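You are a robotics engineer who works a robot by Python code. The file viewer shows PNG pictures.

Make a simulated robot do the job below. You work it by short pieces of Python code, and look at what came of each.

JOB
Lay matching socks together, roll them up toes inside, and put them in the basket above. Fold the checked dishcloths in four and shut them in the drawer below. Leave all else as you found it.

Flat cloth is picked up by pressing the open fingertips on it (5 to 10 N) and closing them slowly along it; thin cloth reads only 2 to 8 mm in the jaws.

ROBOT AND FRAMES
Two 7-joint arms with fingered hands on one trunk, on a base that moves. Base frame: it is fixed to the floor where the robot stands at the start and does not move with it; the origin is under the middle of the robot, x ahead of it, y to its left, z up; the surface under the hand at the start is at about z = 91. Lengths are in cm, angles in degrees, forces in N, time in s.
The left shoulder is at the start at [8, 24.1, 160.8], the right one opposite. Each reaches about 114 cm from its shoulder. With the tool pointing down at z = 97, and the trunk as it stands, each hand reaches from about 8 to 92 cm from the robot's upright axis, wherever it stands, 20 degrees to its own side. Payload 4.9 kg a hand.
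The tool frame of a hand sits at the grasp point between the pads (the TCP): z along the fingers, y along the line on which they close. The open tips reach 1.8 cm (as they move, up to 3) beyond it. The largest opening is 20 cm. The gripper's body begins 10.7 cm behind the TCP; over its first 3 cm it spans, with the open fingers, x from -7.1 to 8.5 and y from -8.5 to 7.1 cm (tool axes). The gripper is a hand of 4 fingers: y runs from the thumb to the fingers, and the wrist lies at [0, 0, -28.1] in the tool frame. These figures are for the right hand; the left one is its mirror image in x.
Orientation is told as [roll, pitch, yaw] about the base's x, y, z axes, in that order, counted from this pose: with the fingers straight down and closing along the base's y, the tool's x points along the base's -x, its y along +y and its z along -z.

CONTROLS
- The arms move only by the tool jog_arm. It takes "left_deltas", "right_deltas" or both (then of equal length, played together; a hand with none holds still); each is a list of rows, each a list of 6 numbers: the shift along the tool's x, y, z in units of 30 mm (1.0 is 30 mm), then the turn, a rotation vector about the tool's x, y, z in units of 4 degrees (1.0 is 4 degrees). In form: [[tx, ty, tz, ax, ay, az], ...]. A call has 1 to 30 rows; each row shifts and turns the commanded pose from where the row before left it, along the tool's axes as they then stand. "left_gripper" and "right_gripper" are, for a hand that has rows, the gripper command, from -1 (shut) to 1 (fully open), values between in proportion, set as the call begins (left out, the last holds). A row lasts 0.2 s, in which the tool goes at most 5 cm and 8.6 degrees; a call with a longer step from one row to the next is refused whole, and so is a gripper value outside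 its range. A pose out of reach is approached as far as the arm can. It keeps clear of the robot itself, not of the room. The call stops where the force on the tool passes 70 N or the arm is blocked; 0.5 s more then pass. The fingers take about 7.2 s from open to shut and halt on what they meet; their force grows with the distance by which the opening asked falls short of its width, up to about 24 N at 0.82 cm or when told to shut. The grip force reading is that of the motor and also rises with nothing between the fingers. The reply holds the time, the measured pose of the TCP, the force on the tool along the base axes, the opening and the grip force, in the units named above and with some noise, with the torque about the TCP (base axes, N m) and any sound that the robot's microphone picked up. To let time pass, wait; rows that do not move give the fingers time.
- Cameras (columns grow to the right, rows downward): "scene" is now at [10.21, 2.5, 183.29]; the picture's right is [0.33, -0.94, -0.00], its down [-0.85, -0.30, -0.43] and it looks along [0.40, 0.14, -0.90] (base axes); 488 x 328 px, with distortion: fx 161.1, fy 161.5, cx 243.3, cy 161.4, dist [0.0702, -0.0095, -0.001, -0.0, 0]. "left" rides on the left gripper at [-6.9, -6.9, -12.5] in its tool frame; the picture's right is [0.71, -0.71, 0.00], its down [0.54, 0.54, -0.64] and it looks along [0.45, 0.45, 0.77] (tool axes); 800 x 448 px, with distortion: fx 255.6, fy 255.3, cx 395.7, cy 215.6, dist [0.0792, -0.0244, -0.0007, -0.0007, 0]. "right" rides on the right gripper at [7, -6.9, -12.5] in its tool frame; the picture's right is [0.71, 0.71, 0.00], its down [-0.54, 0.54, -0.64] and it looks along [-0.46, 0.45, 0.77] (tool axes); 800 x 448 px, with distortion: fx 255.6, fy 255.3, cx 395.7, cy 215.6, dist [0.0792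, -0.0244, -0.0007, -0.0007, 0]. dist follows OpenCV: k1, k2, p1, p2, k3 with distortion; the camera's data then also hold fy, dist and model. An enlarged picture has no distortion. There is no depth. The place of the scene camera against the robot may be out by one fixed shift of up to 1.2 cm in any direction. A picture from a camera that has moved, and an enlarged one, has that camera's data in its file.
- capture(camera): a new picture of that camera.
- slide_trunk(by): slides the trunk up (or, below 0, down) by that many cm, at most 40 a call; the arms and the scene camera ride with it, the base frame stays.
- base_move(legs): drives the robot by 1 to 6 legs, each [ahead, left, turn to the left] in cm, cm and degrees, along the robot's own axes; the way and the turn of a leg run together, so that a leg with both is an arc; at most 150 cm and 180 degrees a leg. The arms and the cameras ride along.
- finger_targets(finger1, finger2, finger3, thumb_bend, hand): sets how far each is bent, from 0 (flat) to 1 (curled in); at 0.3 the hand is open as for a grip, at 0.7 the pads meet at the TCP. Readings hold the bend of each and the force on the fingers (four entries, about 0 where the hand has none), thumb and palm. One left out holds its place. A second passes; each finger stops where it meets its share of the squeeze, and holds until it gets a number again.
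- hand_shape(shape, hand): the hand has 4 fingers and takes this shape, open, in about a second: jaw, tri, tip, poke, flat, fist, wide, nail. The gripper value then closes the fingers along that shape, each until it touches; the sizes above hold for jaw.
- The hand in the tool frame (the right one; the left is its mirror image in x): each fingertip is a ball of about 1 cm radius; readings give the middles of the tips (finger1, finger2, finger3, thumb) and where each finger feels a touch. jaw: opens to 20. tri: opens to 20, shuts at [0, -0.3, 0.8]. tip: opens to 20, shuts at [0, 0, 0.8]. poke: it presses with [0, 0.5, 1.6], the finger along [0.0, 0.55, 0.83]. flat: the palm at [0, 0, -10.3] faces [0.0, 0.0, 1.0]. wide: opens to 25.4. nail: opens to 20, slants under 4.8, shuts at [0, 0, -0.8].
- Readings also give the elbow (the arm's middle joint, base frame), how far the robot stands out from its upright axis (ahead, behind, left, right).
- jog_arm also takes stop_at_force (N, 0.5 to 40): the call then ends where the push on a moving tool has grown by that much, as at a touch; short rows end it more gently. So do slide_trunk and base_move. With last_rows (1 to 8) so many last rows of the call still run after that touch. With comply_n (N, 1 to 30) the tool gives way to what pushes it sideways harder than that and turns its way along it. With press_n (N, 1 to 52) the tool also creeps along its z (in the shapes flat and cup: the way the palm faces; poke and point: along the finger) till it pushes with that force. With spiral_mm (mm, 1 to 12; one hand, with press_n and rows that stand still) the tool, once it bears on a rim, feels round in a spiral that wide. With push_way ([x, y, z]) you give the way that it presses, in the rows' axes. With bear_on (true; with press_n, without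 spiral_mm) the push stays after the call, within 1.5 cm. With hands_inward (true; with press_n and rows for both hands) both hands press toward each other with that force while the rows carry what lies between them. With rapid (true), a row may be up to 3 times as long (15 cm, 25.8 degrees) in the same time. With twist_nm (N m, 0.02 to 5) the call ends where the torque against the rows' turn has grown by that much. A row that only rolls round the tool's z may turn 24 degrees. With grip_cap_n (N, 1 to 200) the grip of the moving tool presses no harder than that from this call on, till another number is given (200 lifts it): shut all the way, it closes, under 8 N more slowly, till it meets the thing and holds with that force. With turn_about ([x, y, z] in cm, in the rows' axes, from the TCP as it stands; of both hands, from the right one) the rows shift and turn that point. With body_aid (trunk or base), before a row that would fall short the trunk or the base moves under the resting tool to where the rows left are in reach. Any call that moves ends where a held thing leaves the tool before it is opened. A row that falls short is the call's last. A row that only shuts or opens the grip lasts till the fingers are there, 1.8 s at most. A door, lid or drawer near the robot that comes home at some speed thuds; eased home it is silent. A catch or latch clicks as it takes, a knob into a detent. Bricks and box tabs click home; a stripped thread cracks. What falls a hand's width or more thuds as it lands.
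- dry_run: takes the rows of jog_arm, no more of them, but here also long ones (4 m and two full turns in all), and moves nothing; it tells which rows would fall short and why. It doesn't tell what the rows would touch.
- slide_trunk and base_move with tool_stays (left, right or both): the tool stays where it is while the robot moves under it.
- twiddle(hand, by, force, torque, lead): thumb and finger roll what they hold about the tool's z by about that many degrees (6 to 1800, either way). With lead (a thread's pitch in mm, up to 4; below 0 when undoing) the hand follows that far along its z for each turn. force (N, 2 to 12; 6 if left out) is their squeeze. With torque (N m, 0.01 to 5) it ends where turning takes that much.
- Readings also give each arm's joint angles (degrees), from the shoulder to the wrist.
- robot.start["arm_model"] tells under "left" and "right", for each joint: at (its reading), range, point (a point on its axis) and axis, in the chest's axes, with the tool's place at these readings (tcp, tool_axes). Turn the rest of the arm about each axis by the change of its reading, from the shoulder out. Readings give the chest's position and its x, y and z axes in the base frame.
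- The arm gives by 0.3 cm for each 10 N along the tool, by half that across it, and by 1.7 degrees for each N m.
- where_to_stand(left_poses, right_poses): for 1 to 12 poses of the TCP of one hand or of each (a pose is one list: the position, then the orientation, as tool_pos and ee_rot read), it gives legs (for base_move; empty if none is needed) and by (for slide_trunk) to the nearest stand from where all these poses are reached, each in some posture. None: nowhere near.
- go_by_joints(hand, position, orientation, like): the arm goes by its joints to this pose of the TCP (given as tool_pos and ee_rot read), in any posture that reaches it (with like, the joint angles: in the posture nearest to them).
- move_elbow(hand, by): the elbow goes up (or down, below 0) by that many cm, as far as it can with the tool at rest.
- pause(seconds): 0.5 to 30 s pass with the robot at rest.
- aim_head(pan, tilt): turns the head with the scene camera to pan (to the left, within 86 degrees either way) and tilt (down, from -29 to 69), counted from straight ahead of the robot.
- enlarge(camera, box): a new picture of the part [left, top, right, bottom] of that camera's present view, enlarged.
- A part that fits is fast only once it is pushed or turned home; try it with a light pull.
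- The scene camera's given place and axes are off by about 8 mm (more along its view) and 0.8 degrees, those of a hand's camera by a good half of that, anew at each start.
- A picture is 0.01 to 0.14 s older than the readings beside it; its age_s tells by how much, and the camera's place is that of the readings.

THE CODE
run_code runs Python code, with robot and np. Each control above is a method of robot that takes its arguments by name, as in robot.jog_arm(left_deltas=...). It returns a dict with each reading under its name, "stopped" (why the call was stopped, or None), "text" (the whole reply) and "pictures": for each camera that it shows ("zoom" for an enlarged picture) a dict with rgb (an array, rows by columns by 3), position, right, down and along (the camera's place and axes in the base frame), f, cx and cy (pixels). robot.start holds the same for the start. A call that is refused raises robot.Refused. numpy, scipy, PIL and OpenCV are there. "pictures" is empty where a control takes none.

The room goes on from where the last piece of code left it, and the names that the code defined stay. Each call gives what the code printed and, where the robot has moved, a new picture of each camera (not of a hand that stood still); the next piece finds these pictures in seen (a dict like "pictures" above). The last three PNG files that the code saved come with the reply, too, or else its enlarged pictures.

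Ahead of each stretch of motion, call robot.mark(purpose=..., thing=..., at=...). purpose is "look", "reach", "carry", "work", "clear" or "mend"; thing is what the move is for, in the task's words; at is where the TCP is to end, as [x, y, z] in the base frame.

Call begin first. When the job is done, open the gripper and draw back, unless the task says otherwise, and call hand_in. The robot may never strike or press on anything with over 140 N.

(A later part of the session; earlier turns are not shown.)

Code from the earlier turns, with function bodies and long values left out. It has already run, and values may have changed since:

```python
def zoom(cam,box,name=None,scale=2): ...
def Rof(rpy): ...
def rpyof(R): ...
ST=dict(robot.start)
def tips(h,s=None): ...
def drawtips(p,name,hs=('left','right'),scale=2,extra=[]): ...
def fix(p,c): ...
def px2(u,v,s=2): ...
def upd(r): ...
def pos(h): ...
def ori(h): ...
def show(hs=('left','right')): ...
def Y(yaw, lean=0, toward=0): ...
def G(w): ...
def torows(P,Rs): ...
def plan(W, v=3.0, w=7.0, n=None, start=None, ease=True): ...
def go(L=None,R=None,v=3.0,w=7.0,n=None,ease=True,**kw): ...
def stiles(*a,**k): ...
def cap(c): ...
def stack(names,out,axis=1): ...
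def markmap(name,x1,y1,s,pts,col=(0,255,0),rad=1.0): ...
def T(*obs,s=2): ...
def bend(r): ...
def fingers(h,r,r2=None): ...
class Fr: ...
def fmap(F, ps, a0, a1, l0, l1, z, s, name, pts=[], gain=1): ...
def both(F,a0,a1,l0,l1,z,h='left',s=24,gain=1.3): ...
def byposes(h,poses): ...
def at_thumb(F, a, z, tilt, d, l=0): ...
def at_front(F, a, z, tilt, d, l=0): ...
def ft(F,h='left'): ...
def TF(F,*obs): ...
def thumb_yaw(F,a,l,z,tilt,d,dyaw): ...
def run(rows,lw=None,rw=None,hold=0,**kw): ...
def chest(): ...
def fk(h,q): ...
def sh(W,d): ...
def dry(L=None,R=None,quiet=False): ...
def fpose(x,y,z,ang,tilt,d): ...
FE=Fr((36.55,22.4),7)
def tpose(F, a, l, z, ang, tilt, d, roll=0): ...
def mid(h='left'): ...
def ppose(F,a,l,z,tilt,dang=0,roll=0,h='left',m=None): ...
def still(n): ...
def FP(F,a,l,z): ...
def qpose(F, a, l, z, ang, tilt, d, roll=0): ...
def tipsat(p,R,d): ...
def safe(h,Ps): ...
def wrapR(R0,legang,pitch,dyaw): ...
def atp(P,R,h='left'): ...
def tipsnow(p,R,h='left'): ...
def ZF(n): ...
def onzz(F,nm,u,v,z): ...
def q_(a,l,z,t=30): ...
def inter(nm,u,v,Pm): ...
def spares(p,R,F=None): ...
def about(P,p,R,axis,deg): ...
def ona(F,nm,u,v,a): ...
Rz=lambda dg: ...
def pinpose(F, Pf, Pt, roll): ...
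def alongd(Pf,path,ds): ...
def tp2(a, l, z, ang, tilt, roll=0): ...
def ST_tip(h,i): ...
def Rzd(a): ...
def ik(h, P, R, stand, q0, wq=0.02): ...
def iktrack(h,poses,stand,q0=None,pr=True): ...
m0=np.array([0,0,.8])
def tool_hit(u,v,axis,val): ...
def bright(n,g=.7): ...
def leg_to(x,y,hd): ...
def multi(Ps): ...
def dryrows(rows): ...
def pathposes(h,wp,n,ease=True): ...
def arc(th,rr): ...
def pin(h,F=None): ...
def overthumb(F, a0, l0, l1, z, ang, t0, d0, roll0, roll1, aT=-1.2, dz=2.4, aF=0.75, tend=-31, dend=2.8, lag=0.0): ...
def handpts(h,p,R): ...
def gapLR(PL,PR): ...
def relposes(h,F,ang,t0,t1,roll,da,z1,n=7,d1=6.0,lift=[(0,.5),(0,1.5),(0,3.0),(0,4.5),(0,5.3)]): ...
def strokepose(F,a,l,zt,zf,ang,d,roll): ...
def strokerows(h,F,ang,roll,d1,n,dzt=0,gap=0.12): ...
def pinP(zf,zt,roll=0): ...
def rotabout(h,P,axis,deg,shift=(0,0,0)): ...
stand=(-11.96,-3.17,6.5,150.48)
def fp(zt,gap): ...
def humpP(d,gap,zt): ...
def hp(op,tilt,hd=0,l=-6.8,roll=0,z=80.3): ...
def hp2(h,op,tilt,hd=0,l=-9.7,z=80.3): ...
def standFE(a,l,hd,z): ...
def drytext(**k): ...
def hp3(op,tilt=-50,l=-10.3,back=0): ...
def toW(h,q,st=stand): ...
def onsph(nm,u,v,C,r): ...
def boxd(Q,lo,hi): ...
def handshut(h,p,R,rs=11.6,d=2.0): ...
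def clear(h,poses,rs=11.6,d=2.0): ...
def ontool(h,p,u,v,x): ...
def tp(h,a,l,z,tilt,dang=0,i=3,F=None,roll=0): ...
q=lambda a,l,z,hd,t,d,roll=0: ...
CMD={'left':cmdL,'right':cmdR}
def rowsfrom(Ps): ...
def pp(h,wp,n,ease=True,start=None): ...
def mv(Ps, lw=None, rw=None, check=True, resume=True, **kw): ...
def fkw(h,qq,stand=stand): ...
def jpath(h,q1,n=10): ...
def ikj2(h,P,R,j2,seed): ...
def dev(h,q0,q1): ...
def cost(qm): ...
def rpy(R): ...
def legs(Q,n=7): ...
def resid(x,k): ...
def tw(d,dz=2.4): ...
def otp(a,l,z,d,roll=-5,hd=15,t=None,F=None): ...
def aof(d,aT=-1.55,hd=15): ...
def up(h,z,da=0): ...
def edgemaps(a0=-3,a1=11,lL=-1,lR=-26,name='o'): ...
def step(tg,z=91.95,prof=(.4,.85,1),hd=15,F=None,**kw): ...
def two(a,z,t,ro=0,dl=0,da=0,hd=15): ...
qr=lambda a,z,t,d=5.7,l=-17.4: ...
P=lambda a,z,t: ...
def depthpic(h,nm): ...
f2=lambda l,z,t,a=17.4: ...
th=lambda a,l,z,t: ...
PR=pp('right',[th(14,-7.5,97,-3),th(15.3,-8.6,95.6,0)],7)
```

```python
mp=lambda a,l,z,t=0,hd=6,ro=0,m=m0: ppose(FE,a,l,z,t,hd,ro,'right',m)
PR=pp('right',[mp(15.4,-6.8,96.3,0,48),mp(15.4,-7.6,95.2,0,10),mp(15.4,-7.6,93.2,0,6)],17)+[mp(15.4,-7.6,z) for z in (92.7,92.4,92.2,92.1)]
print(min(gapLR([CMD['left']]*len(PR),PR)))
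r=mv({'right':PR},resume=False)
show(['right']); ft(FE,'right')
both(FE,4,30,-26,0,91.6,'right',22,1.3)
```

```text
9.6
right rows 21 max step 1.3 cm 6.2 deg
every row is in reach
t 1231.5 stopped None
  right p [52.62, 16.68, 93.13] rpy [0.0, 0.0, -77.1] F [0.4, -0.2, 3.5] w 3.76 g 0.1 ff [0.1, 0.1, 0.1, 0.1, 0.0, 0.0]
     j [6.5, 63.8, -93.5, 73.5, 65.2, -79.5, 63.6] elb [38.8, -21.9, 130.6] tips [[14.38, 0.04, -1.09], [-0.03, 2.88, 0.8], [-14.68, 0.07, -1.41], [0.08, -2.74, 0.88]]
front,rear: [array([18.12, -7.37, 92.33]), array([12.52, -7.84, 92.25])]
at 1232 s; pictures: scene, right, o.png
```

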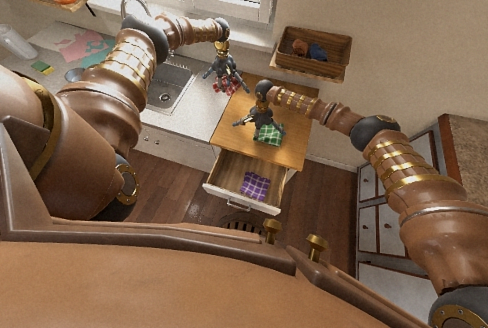

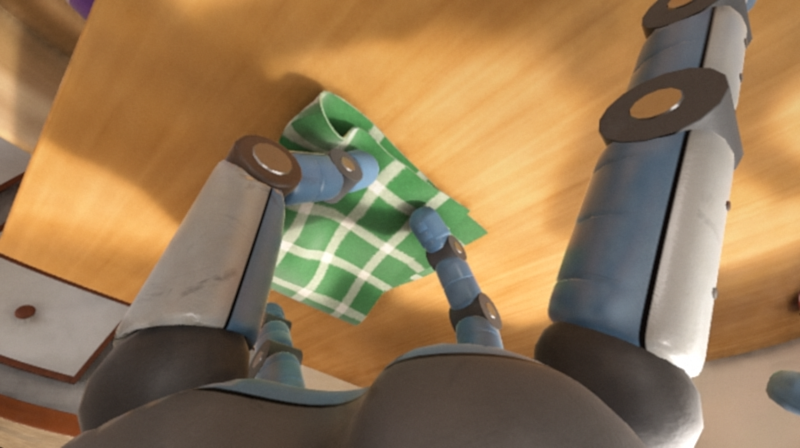

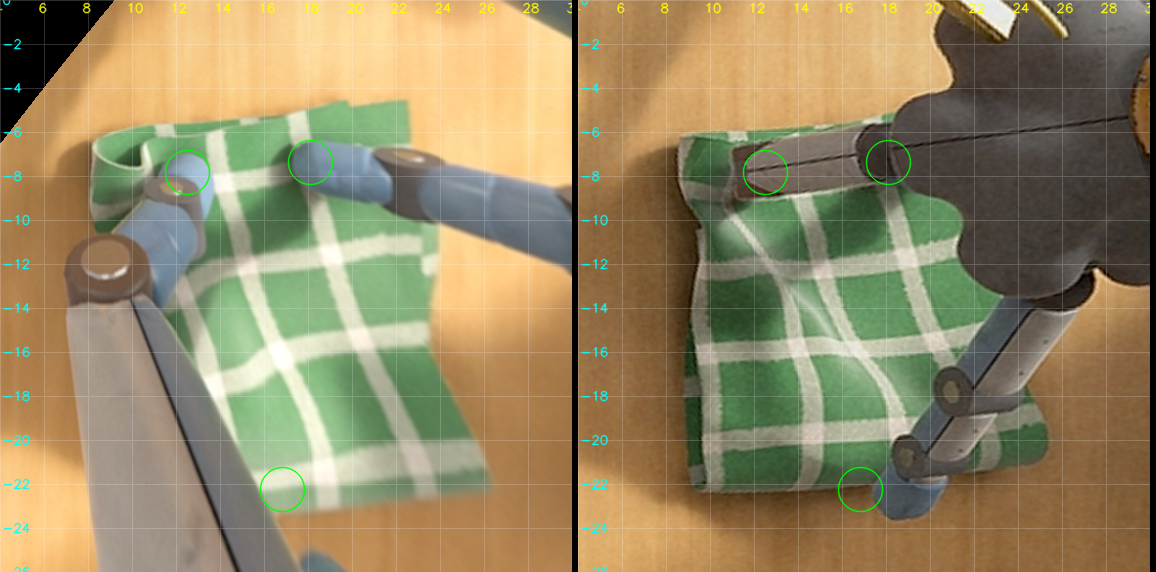

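```python
r=mv({'right':[mp(15.4,-7.6,92.0)]*8},rw=0,grip_cap_n=20,check=False,resume=False)
show(['right']); ft(FE,'right')
zoom('right',[270,60,560,290],'c',2); zoom('scene',[254,116,290,148],'a',2); bright('a',.75)
```

```text
right rows 8 max step 0.1 cm 0.0 deg
t 1234.9 stopped None
  right p [52.73, 16.69, 93.03] rpy [0.0, -0.1, -77.1] F [0.5, -1.4, 5.4] w 0.57 g 19.6 ff [0.1, 0.1, 0.0, 0.1, 0.1, 0.1]
     j [6.3, 63.8, -93.4, 73.0, 65.2, -79.5, 63.4] elb [38.8, -21.8, 130.6] tips [[11.61, 0.01, 0.62], [-0.02, 1.01, 0.66], [-11.78, 0.01, 0.64], [0.02, -0.89, 0.69]]
front,rear: [array([16.37, -7.56, 92.37]), array([14.48, -7.71, 92.34])]
at 1235 s; pictures: scene, right, c.png, a.png
```

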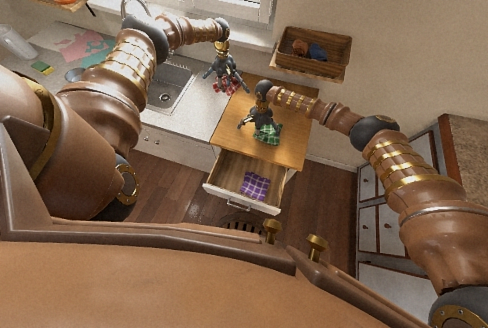

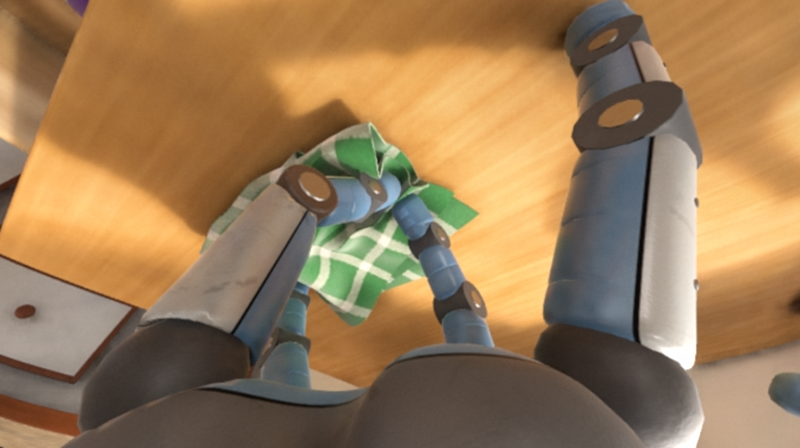

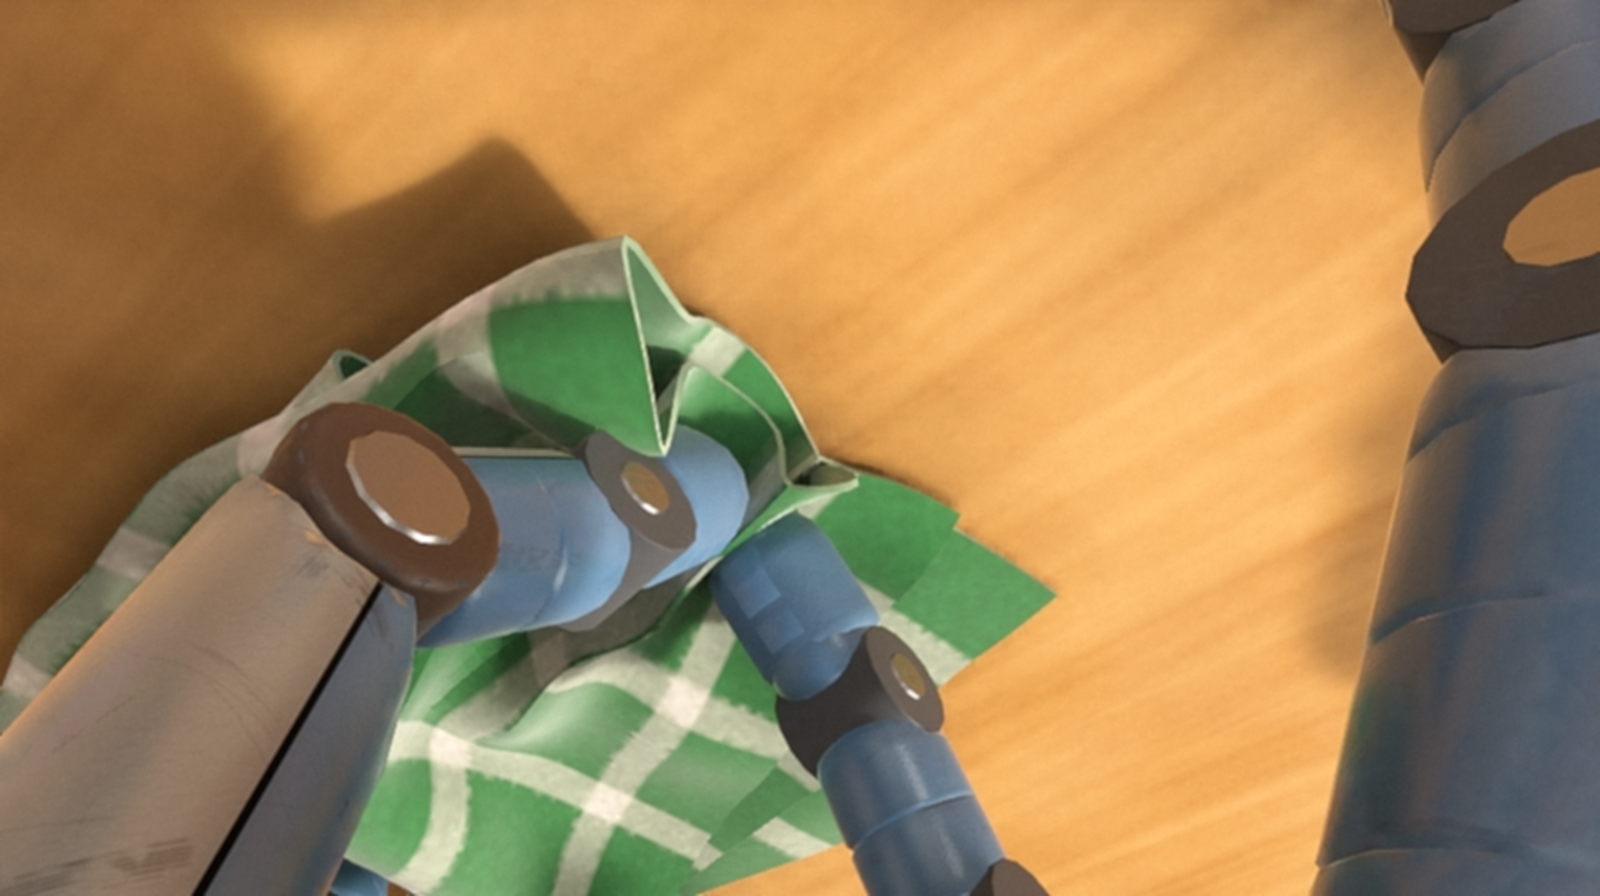

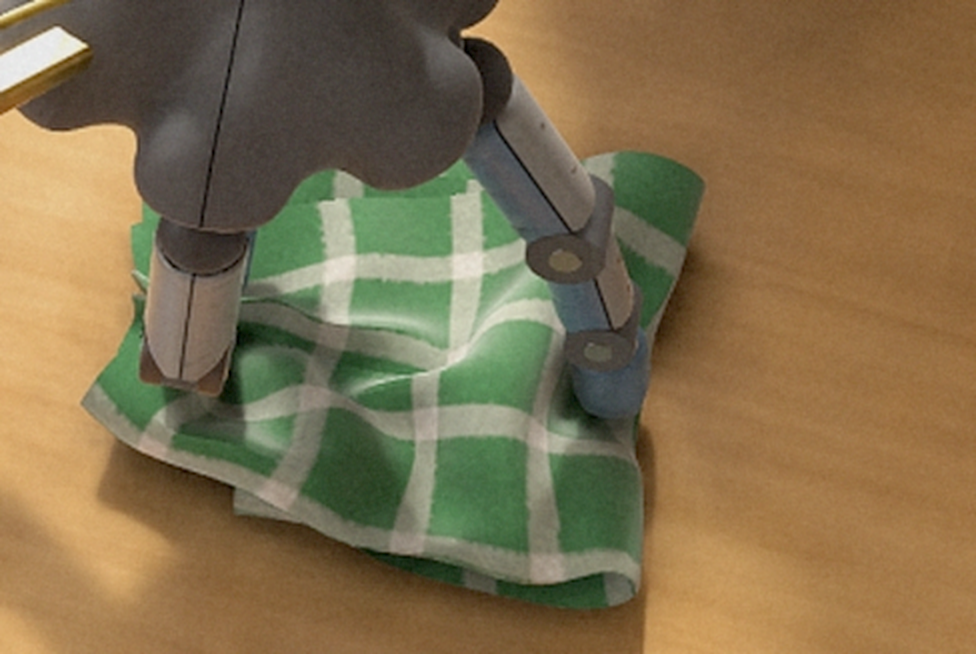

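```python
mR=mid('right').copy()
PR=pp('right',[mp(15.5,-7.9,94.6,m=mR),mp(16.0,-11,98.5,m=mR),mp(16.4,-15.5,101,m=mR)],12)
robot.mark(purpose='mend',thing='green checked dishcloth: lay the top half even',at=[float(x) for x in mp(16.7,-11.7,92.9)[0]])
r=mv({'right':PR},resume=False)
show(['right']); print(pin('right'))
both(FE,4,30,-30,-4,91.6,'right',22,1.3)
zoom('right',[240,30,560,290],'c',2); zoom('scene',[254,114,294,150],'a',2); bright('a',.75)
```

```text
right rows 12 max step 1.4 cm 0.0 deg
every row is in reach
t 1238.1 stopped None
  right p [54.57, 8.92, 101.74] rpy [-0.1, 0.0, -77.1] F [0.3, 1.4, -0.3] w 0.57 g 19.7 ff [0.0, 0.0, 0.0, 0.0, 0.0, 0.1]
     j [18.1, 68.7, -92.4, 86.9, 68.6, -86.5, 63.5] elb [40.4, -30.4, 134.1] tips [[11.58, 0.04, 0.68], [-0.02, 1.01, 0.66], [-11.61, 0.04, 0.64], [0.02, -0.89, 0.69]]
[ 16.3  -15.57 101.06]
at 1240 s; pictures: scene, right, o.png, c.png, a.png
```

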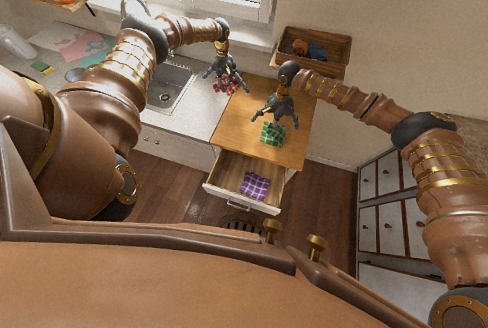

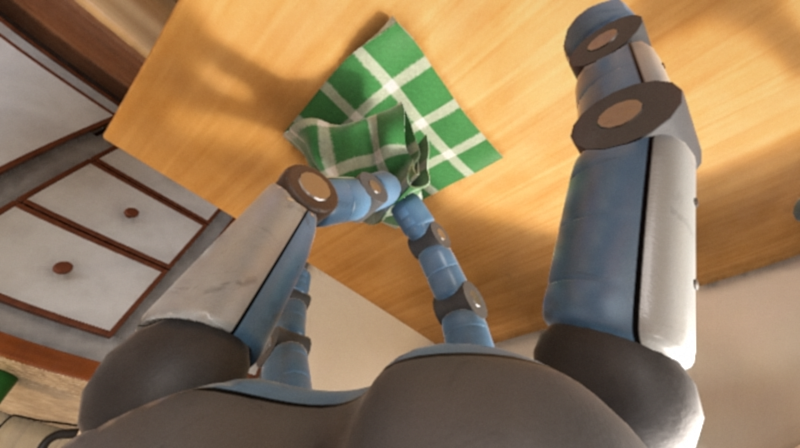

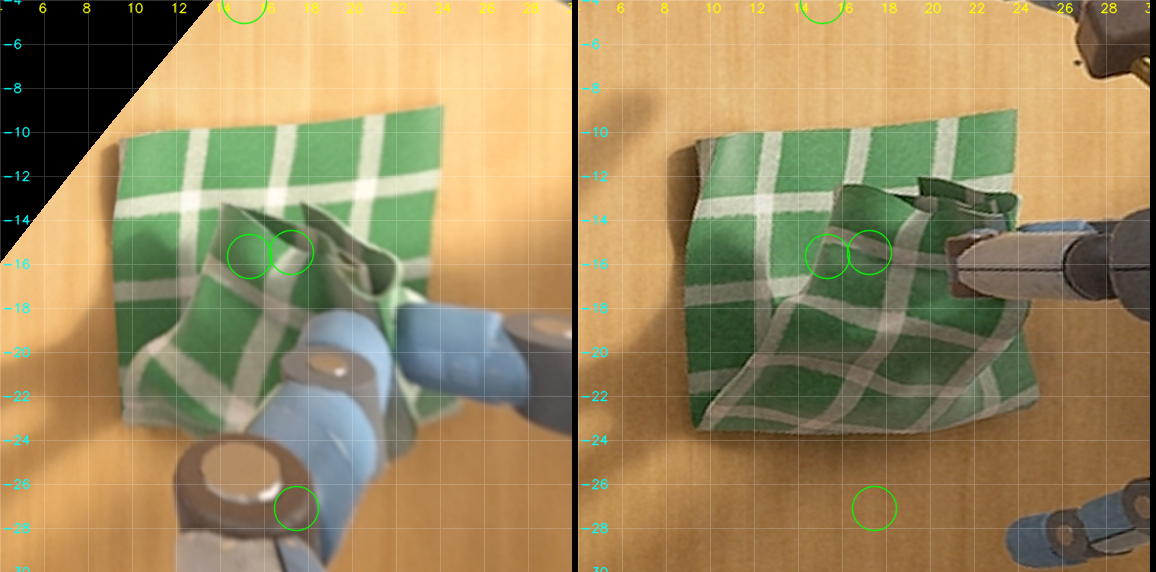

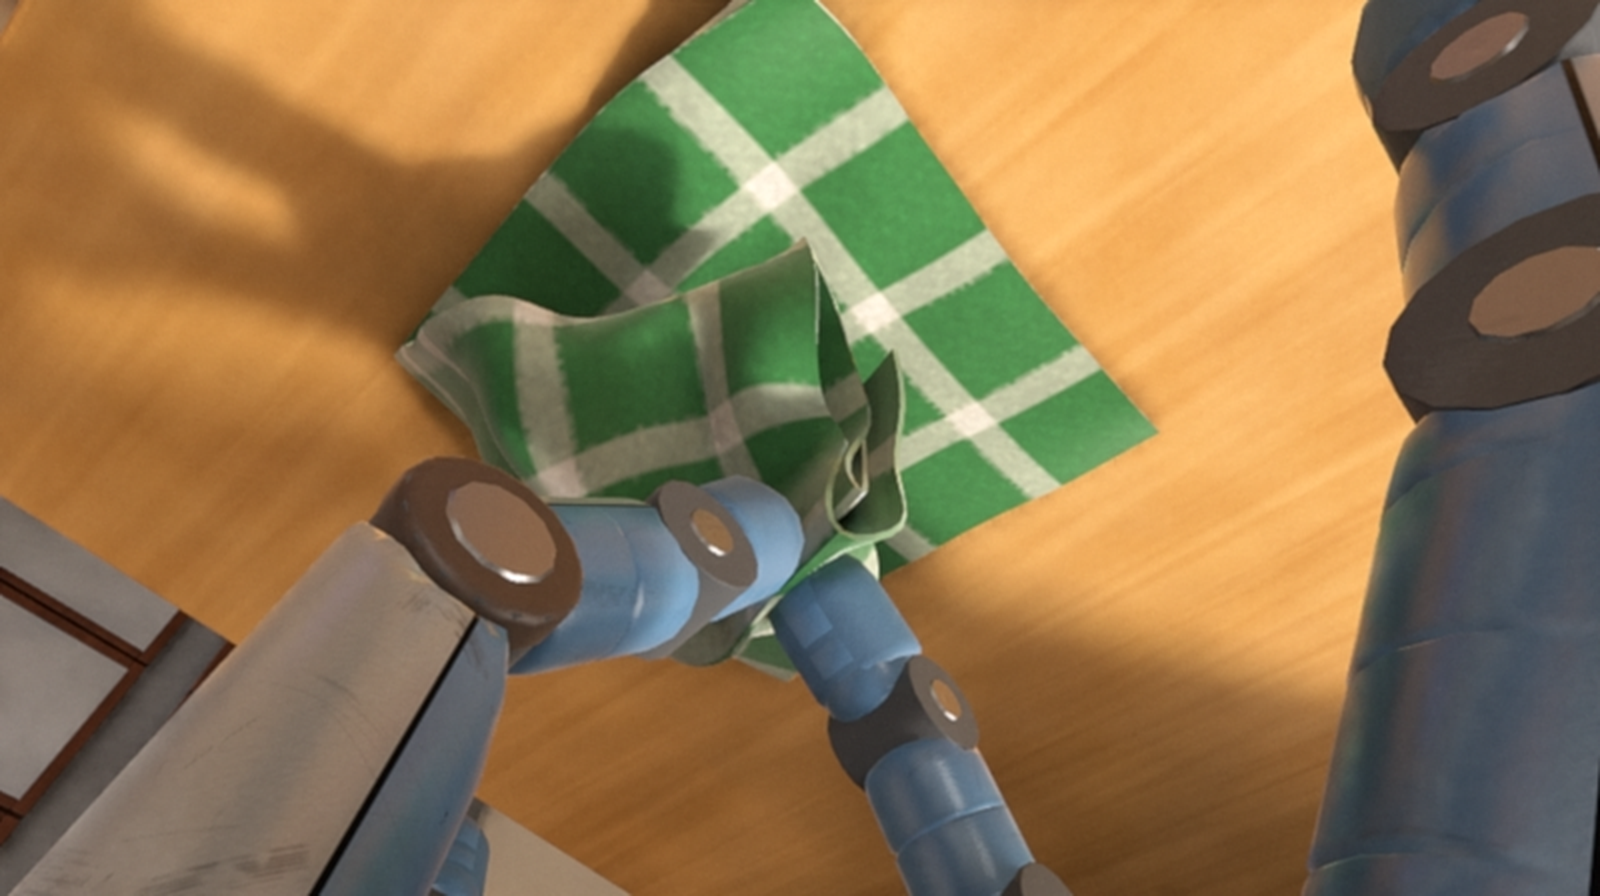

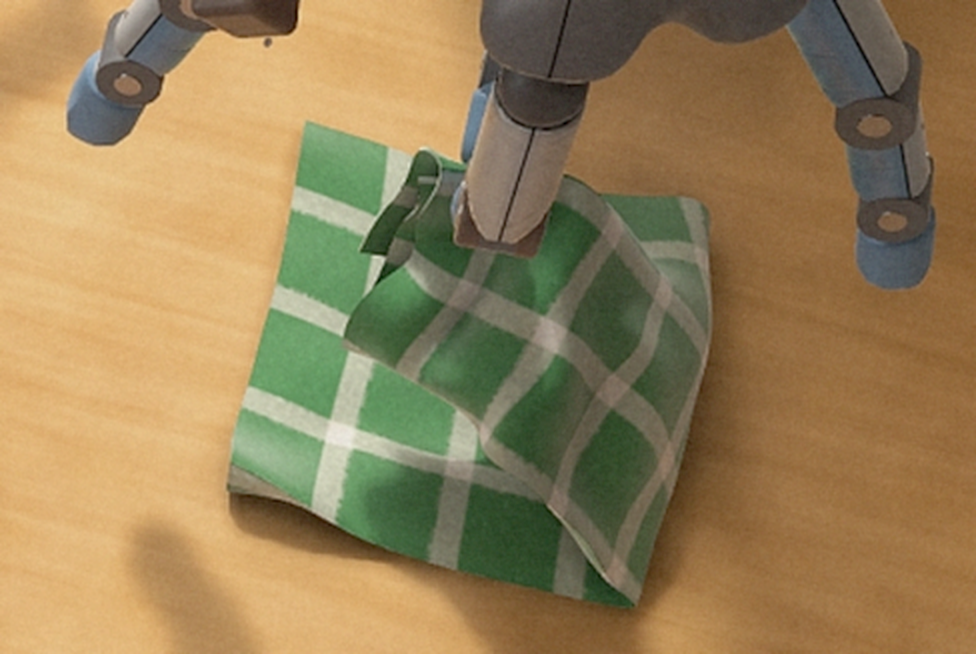

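```python
for nm,a_,c_ in [('near corner',(345,340),(805,243)),('far corner outer',(362,250),(893,352)),('far bend',(425,150),(900,520)),('near edge stripe1',(400,375),(705,290)),('near edge stripe2',(485,428),(535,310)),('fold near',(637,603),(398,355)),('bot far',(307,123),(1157,432))]:
    print(nm,TF(FE,('a',*a_),('c',*c_)))
zoom('right',[370,110,470,240],'b',2); bright('b',.7)
zoom('scene',[260,118,280,136],'o',2); bright('o',.7)
```

```text
near corner (array([ 13.29, -12.65,  95.34]), [0.04, 0.04])
far corner outer (array([ 15.8 , -12.36,  96.53]), [0.04, 0.04])
far bend (array([ 17.  , -13.43, 100.33]), [0.05, 0.05])
near edge stripe1 (array([ 12.62, -14.68,  95.45]), [0.09, 0.09])
near edge stripe2 (array([ 10.69, -17.42,  96.54]), [0.12, 0.12])
fold near (array([  9.73, -23.56,  91.08]), [0.04, 0.04])
bot far (array([26.38, -8.73, 88.43]), [0.01, 0.01])
at 1243 s; pictures: b.png, o.png
```

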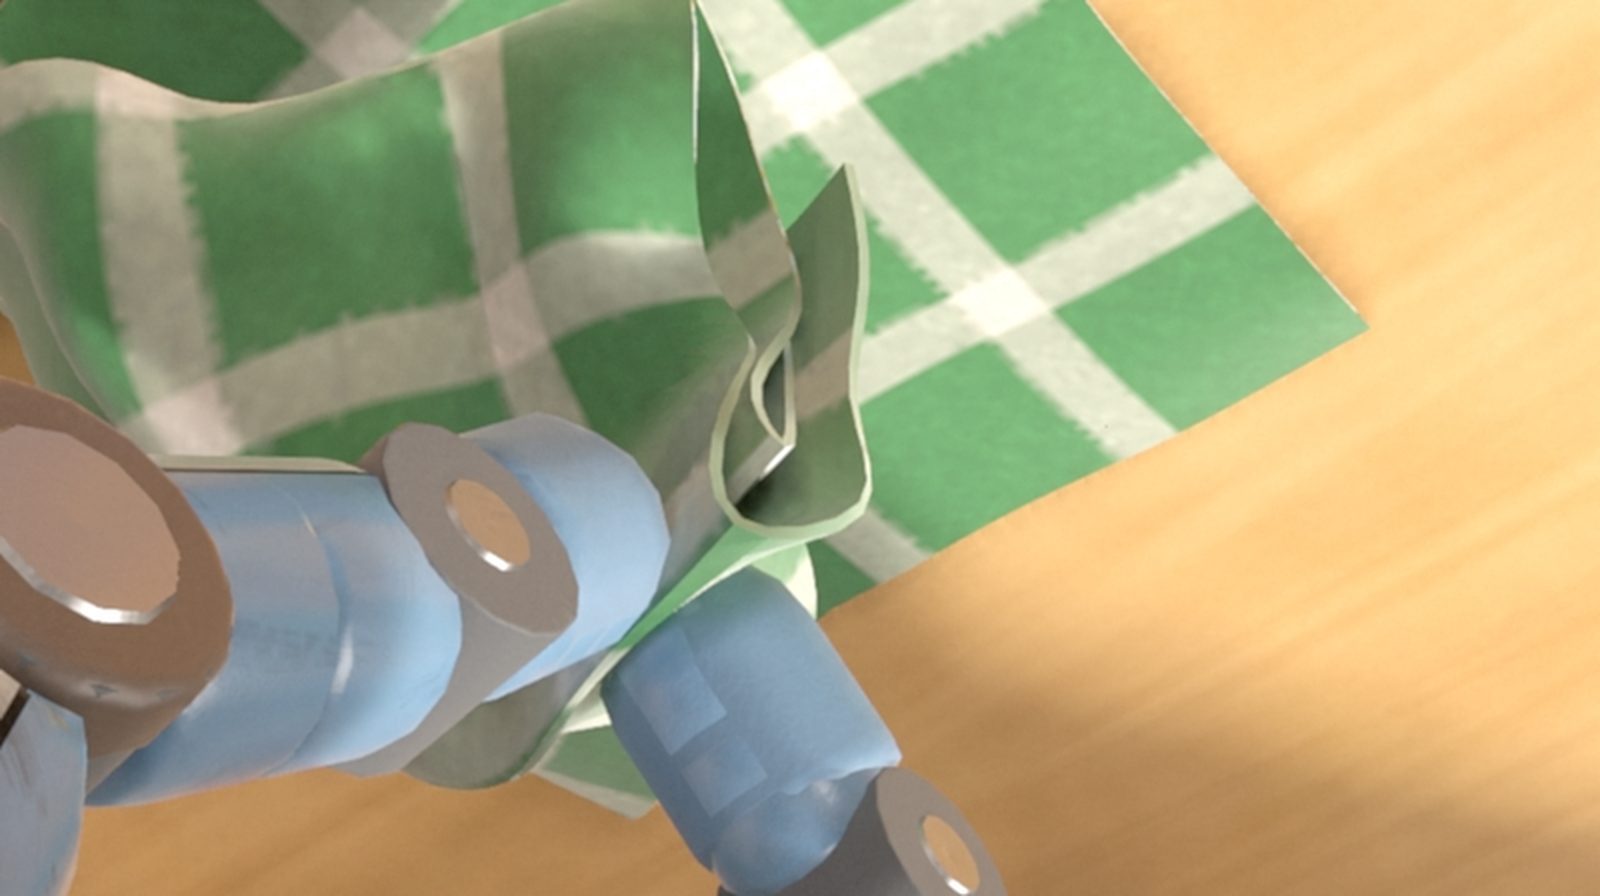

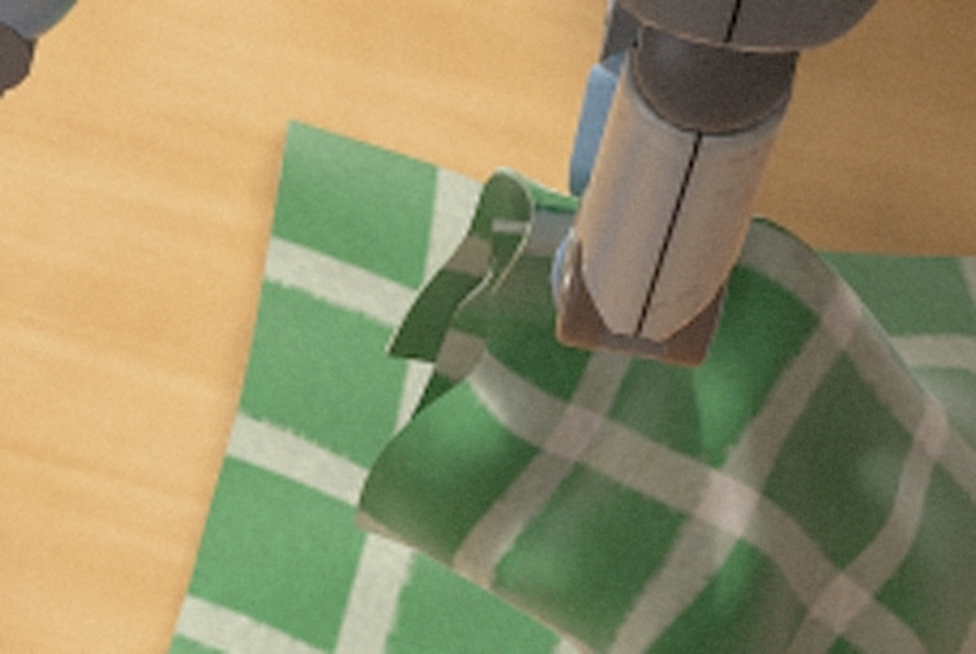

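```python
PR=pp('right',[mp(18.0,-14.6,101.2,-14,m=mR),mp(18.3,-13.9,100.2,-18,m=mR),mp(17.3,-13.5,99.2,-16,m=mR),mp(15.2,-13.2,98.4,-8,m=mR)],12)
r=mv({'right':PR},resume=False)
show(['right']); print(pin('right'))
both(FE,4,30,-30,-4,91.6,'right',22,1.3)
zoom('right',[290,60,530,290],'c',2); bright('c',.8); zoom('scene',[256,116,288,146],'a',2); bright('a',.75)
```

```text
right rows 12 max step 1.3 cm 3.1 deg
every row is in reach
t 1246.1 stopped None
  right p [53.04, 11.05, 99.1] rpy [7.8, 0.1, -77.2] F [2.3, 0.6, 1.3] w 0.59 g 20.1 ff [0.1, 0.0, 0.1, 0.0, 0.1, 0.0]
     j [18.1, 66.9, -96.4, 92.1, 58.9, -82.1, 70.9] elb [39.7, -30.3, 132.6] tips [[11.58, 0.04, 0.68], [-0.02, 1.01, 0.66], [-11.61, 0.04, 0.64], [-0.02, -0.88, 0.64]]
[ 15.14 -13.28  98.46]
at 1246 s; pictures: scene, right, o.png, c.png, a.png
```

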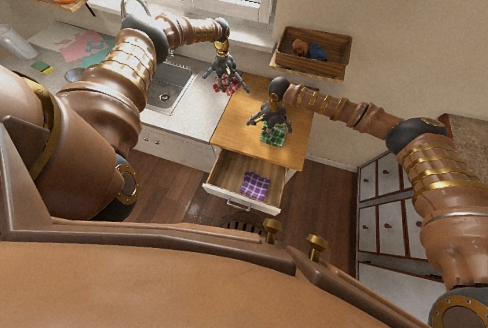

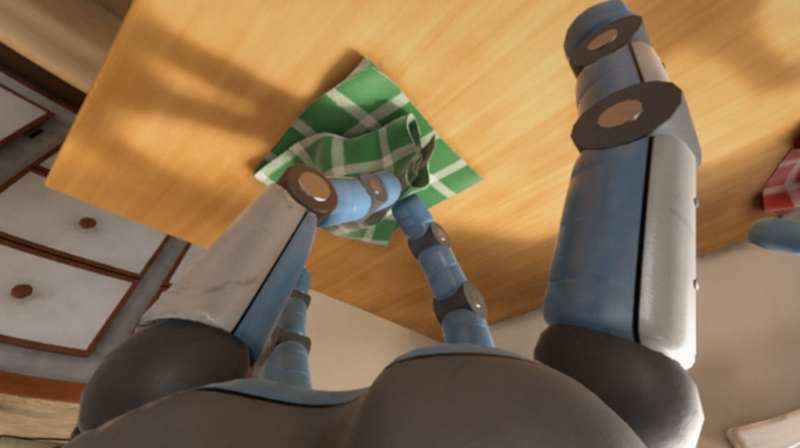

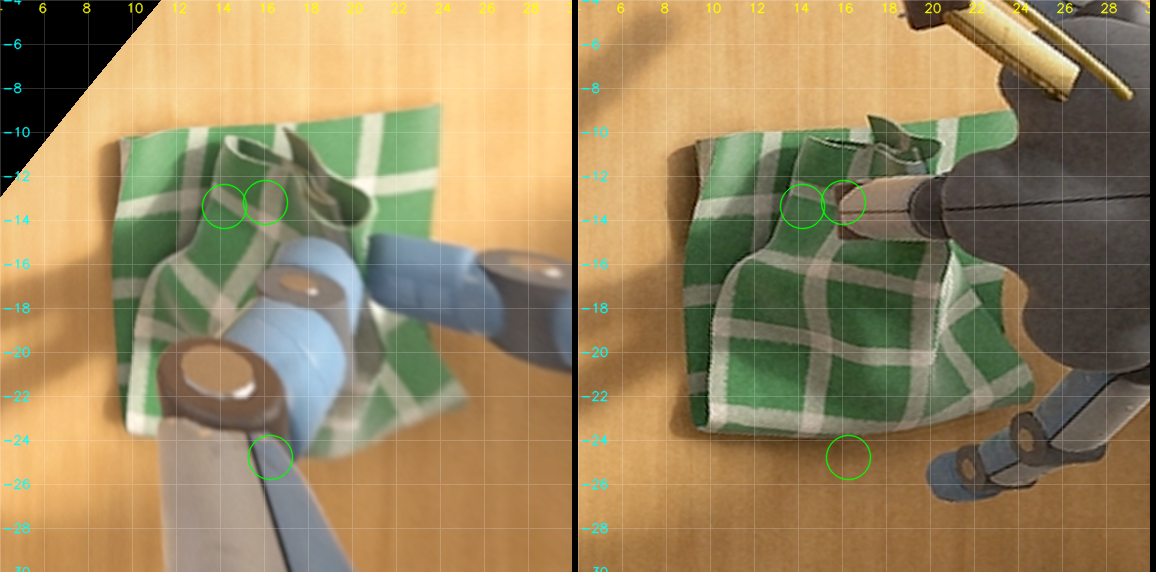

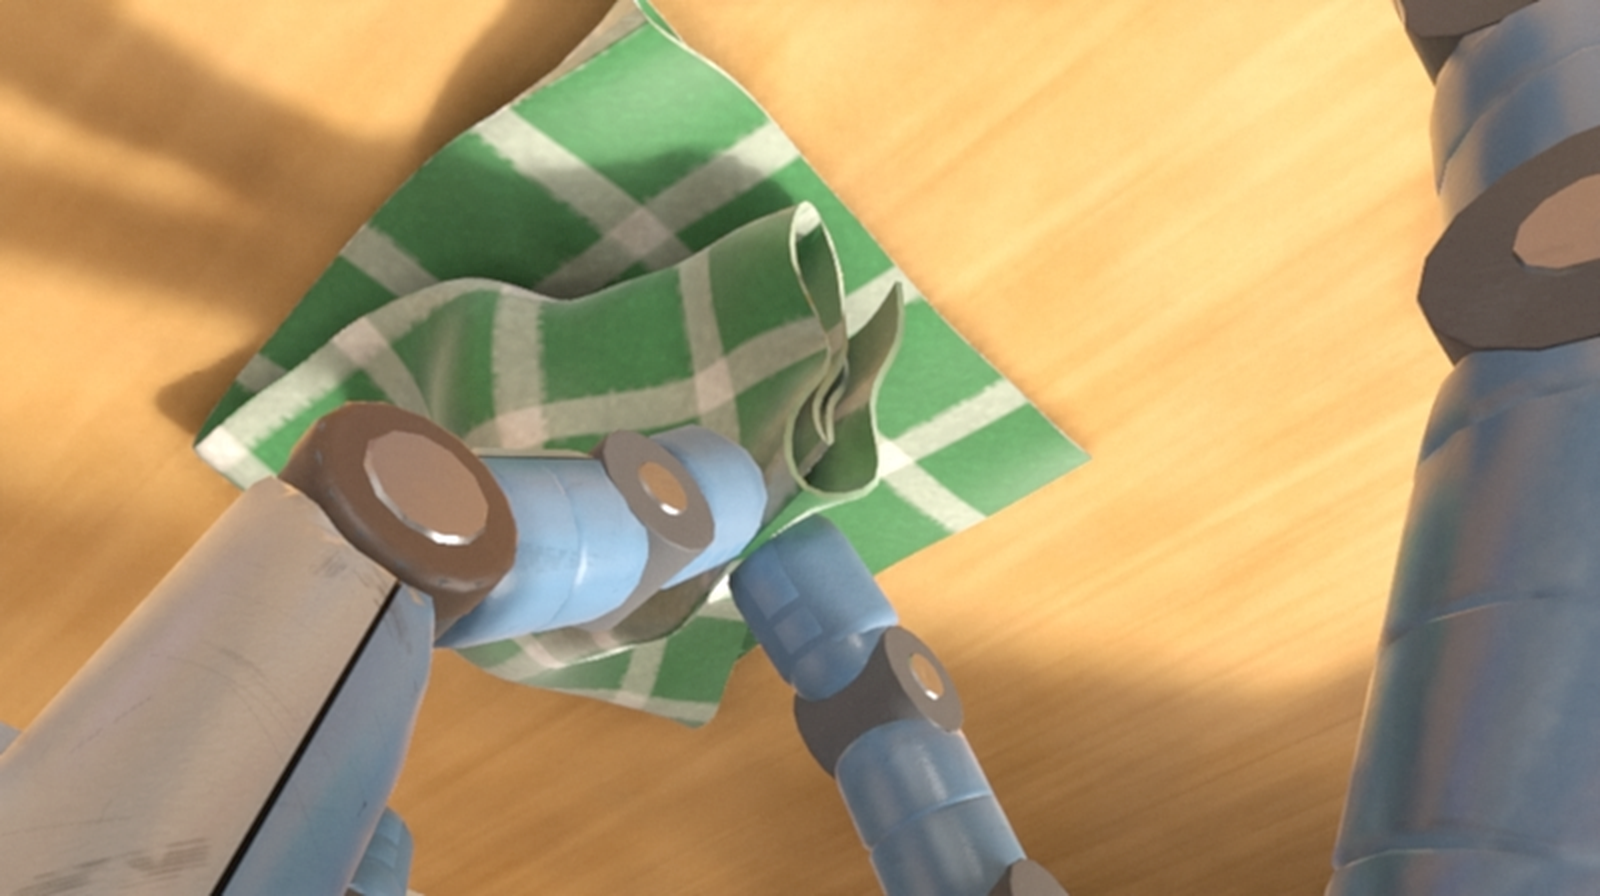

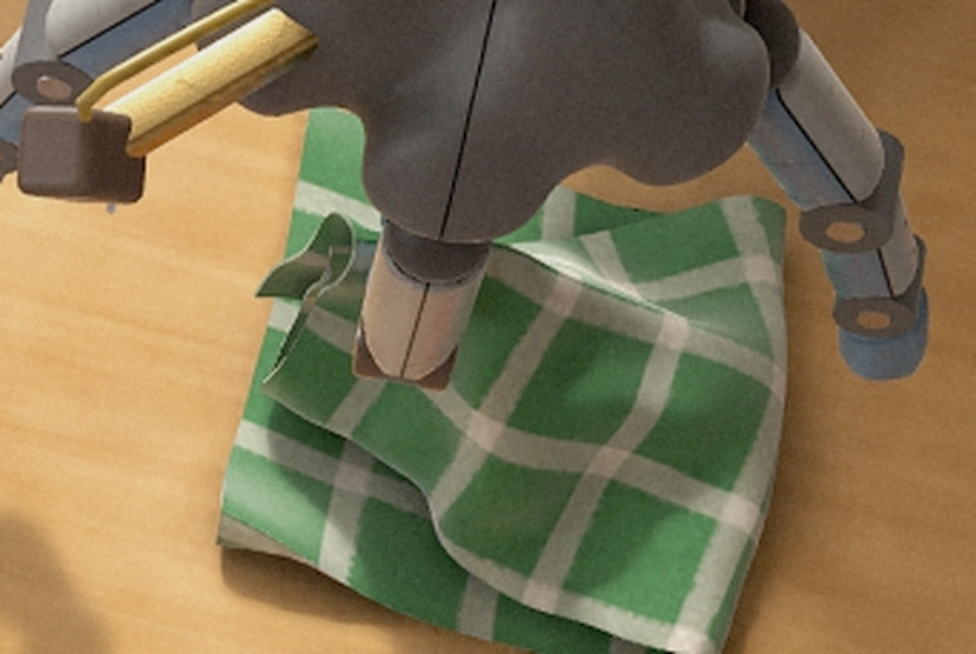

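```python
W=[mp(16,-17,102.5,-4,6,3,m=mR),mp(16.6,-24,105.5,0,5,10,m=mR),mp(17,-33,103,0,3,20,m=mR),mp(17,-40,98.5,0,2,26,m=mR),mp(17,-45,94.5,0,2,28,m=mR)]
PR=pp('right',W,24)
print([round(float(min(FE.of(p+R@np.array([-11.6,0,.6]))[2],200)),1) for p,R in PR][::2],[round(float(FE.of(p+R@np.array([-11.6,0,.6]))[1]),1) for p,R in PR][::2])
iktrack('right',PR[5::6],stand)
robot.mark(purpose='mend',thing='green checked dishcloth: unfold and hang the end over the table edge',at=[float(x) for x in PR[-1][0]])
r=mv({'right':PR},resume=False)
show(['right']); print(pin('right'))
zoom('right',[240,30,620,320],'c',1); zoom('scene',[254,114,324,164],'a',2); bright('a',.75)
```

```text
[98.6, 99.8, 101.7, 103.1, 103.6, 102.4, 100.3, 98.1, 95.4, 92.6, 90.4, 89.3] [-24.9, -25.8, -28.1, -31.4, -35.0, -38.6, -42.2, -45.5, -48.5, -51.5, -53.9, -55.1]
[ 24.  71. -95.  94.  70. -81.  65.] 0.0 [ 41. -35. 136.]
[ 42.  69. -94.  97.  79. -76.  50.] 0.0 [ 36. -47. 135.]
[ 55.  62. -95.  91.  84. -72.  31.] 0.0 [ 28. -53. 129.]
[ 59.  59. -95.  84.  86. -72.  20.] 0.0 [ 26. -54. 127.]
right rows 24 max step 2.1 cm 2.1 deg
every row is in reach
t 1251.9 stopped None
  right p [58.79, -20.56, 95.19] rpy [-0.3, 27.7, -81.3] F [0.6, -1.3, 2.0] w 0.59 g 19.6 ff [0.0, 0.0, 0.0, 0.1, 0.1, 0.0]
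     j [59.9, 56.5, -92.1, 85.4, 82.6, -74.8, 20.5] elb [24.3, -53.5, 125.8] tips [[11.58, 0.04, 0.68], [-0.02, 1.01, 0.66], [-11.61, 0.04, 0.64], [-0.02, -0.88, 0.64]]
[ 16.89 -45.06  94.6 ]
at 1252 s; pictures: scene, right, c.png, a.png
```

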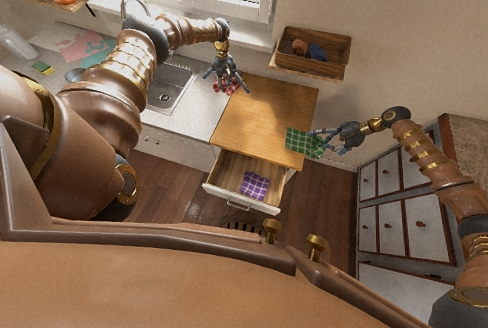

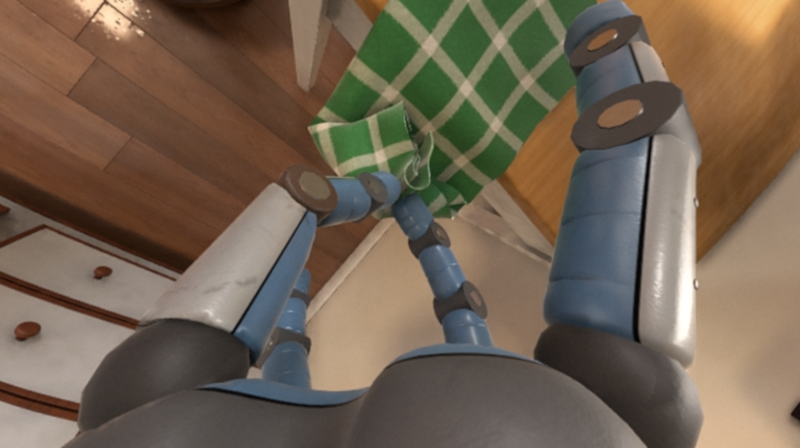

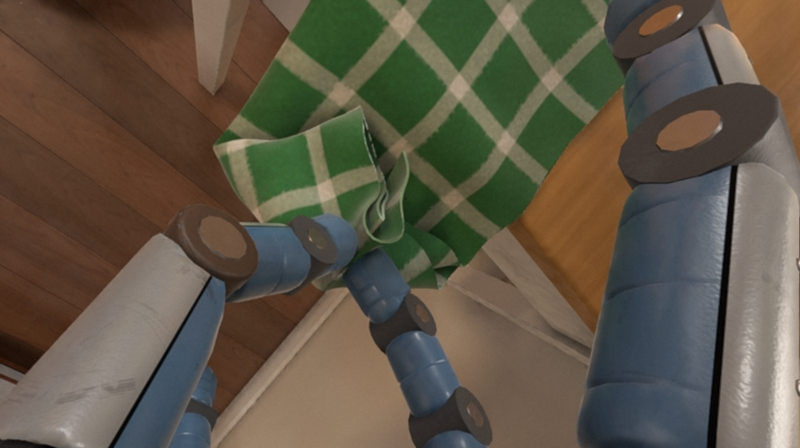

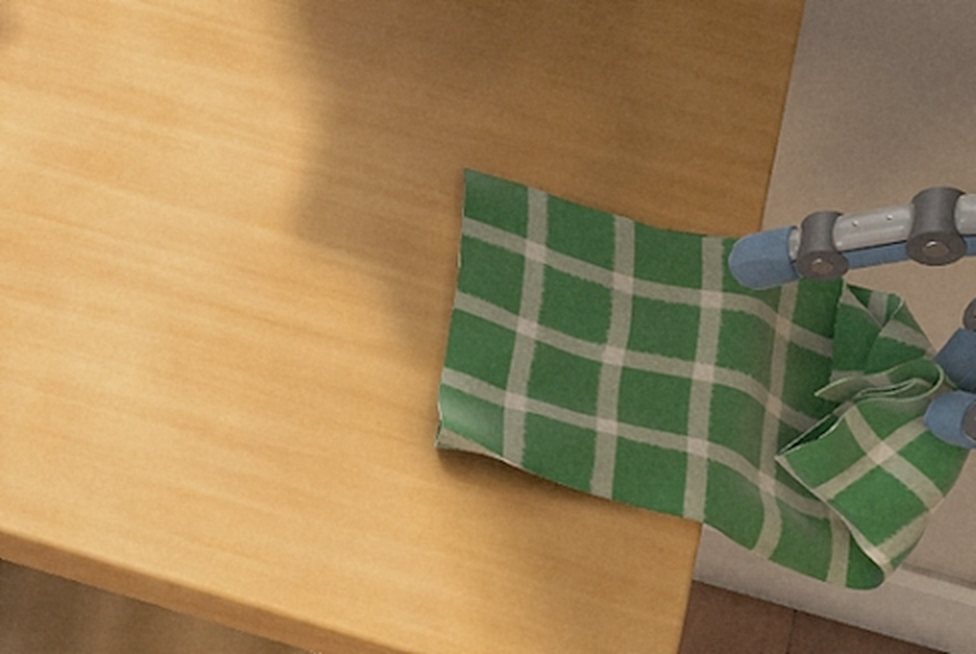

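```python
print(onzz(FE,'a',452,305,91.5),onzz(FE,'a',463,170,91.5),onzz(FE,'a',437,448,91.5))
zoom('right',[240,30,620,320],'c',2)
print(TF(FE,('a',880,585),('c',430,296)))
sp=np.array(ST['right_fingertips'][0])
spp=lambda a,l,z,ro,hd=2: ppose(FE,a,l,z,0,hd,ro,'right',sp)
print(FE.of(tips('right')[0]))
PR=pp('right',[spp(16.6,-32.2,96.2,8),spp(16.8,-30.6,93.0,-11)],11)+[spp(16.8,-30.5,z,-12) for z in (92.55,92.25,92.1)]
print([tuple(FE.of(p+R@mR).round(1)) for p,R in PR[::3]].__repr__().replace('np.float64',''))
r=mv({'right':PR},resume=False)
show(['right']); print(pin('right'),FE.of(tips('right')[0]))
zoom('right',[240,30,720,320],'c',1); zoom('scene',[264,118,324,164],'a',2); bright('a',.75)
```

```text
[ 16.56 -24.34  91.5 ] [ 23.83 -23.27  91.5 ] [  9.29 -25.26  91.5 ]
(array([ 10.59, -45.08,  88.53]), [0.05, 0.05])
[ 16.56 -34.78  99.97]
[((17.0), (-44.9), (94.5)), ((17.0), (-44.2), (94.5)), ((17.1), (-43.2), (94.7)), ((17.2), (-42.1), (95.2)), ((17.2), (-41.8), (94.7))]
right rows 14 max step 0.5 cm 4.4 deg
every row is in reach
t 1255.1 stopped None
  right p [58.54, -16.86, 95.26] rpy [-0.4, -12.0, -81.1] F [0.3, -2.1, 1.6] w 0.59 g 20.0 ff [0.1, 0.0, 0.1, 0.0, 0.0, 0.0]
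     j [39.7, 67.5, -102.4, 91.2, 59.7, -88.8, 54.5] elb [35.3, -45.1, 132.6] tips [[11.58, 0.04, 0.68], [-0.02, 1.01, 0.66], [-11.55, 0.06, 0.75], [-0.02, -0.88, 0.64]]
[ 17.11 -41.8   94.63] [ 16.71 -30.47  92.19]
at 1255 s; pictures: scene, right, c.png, a.png
```

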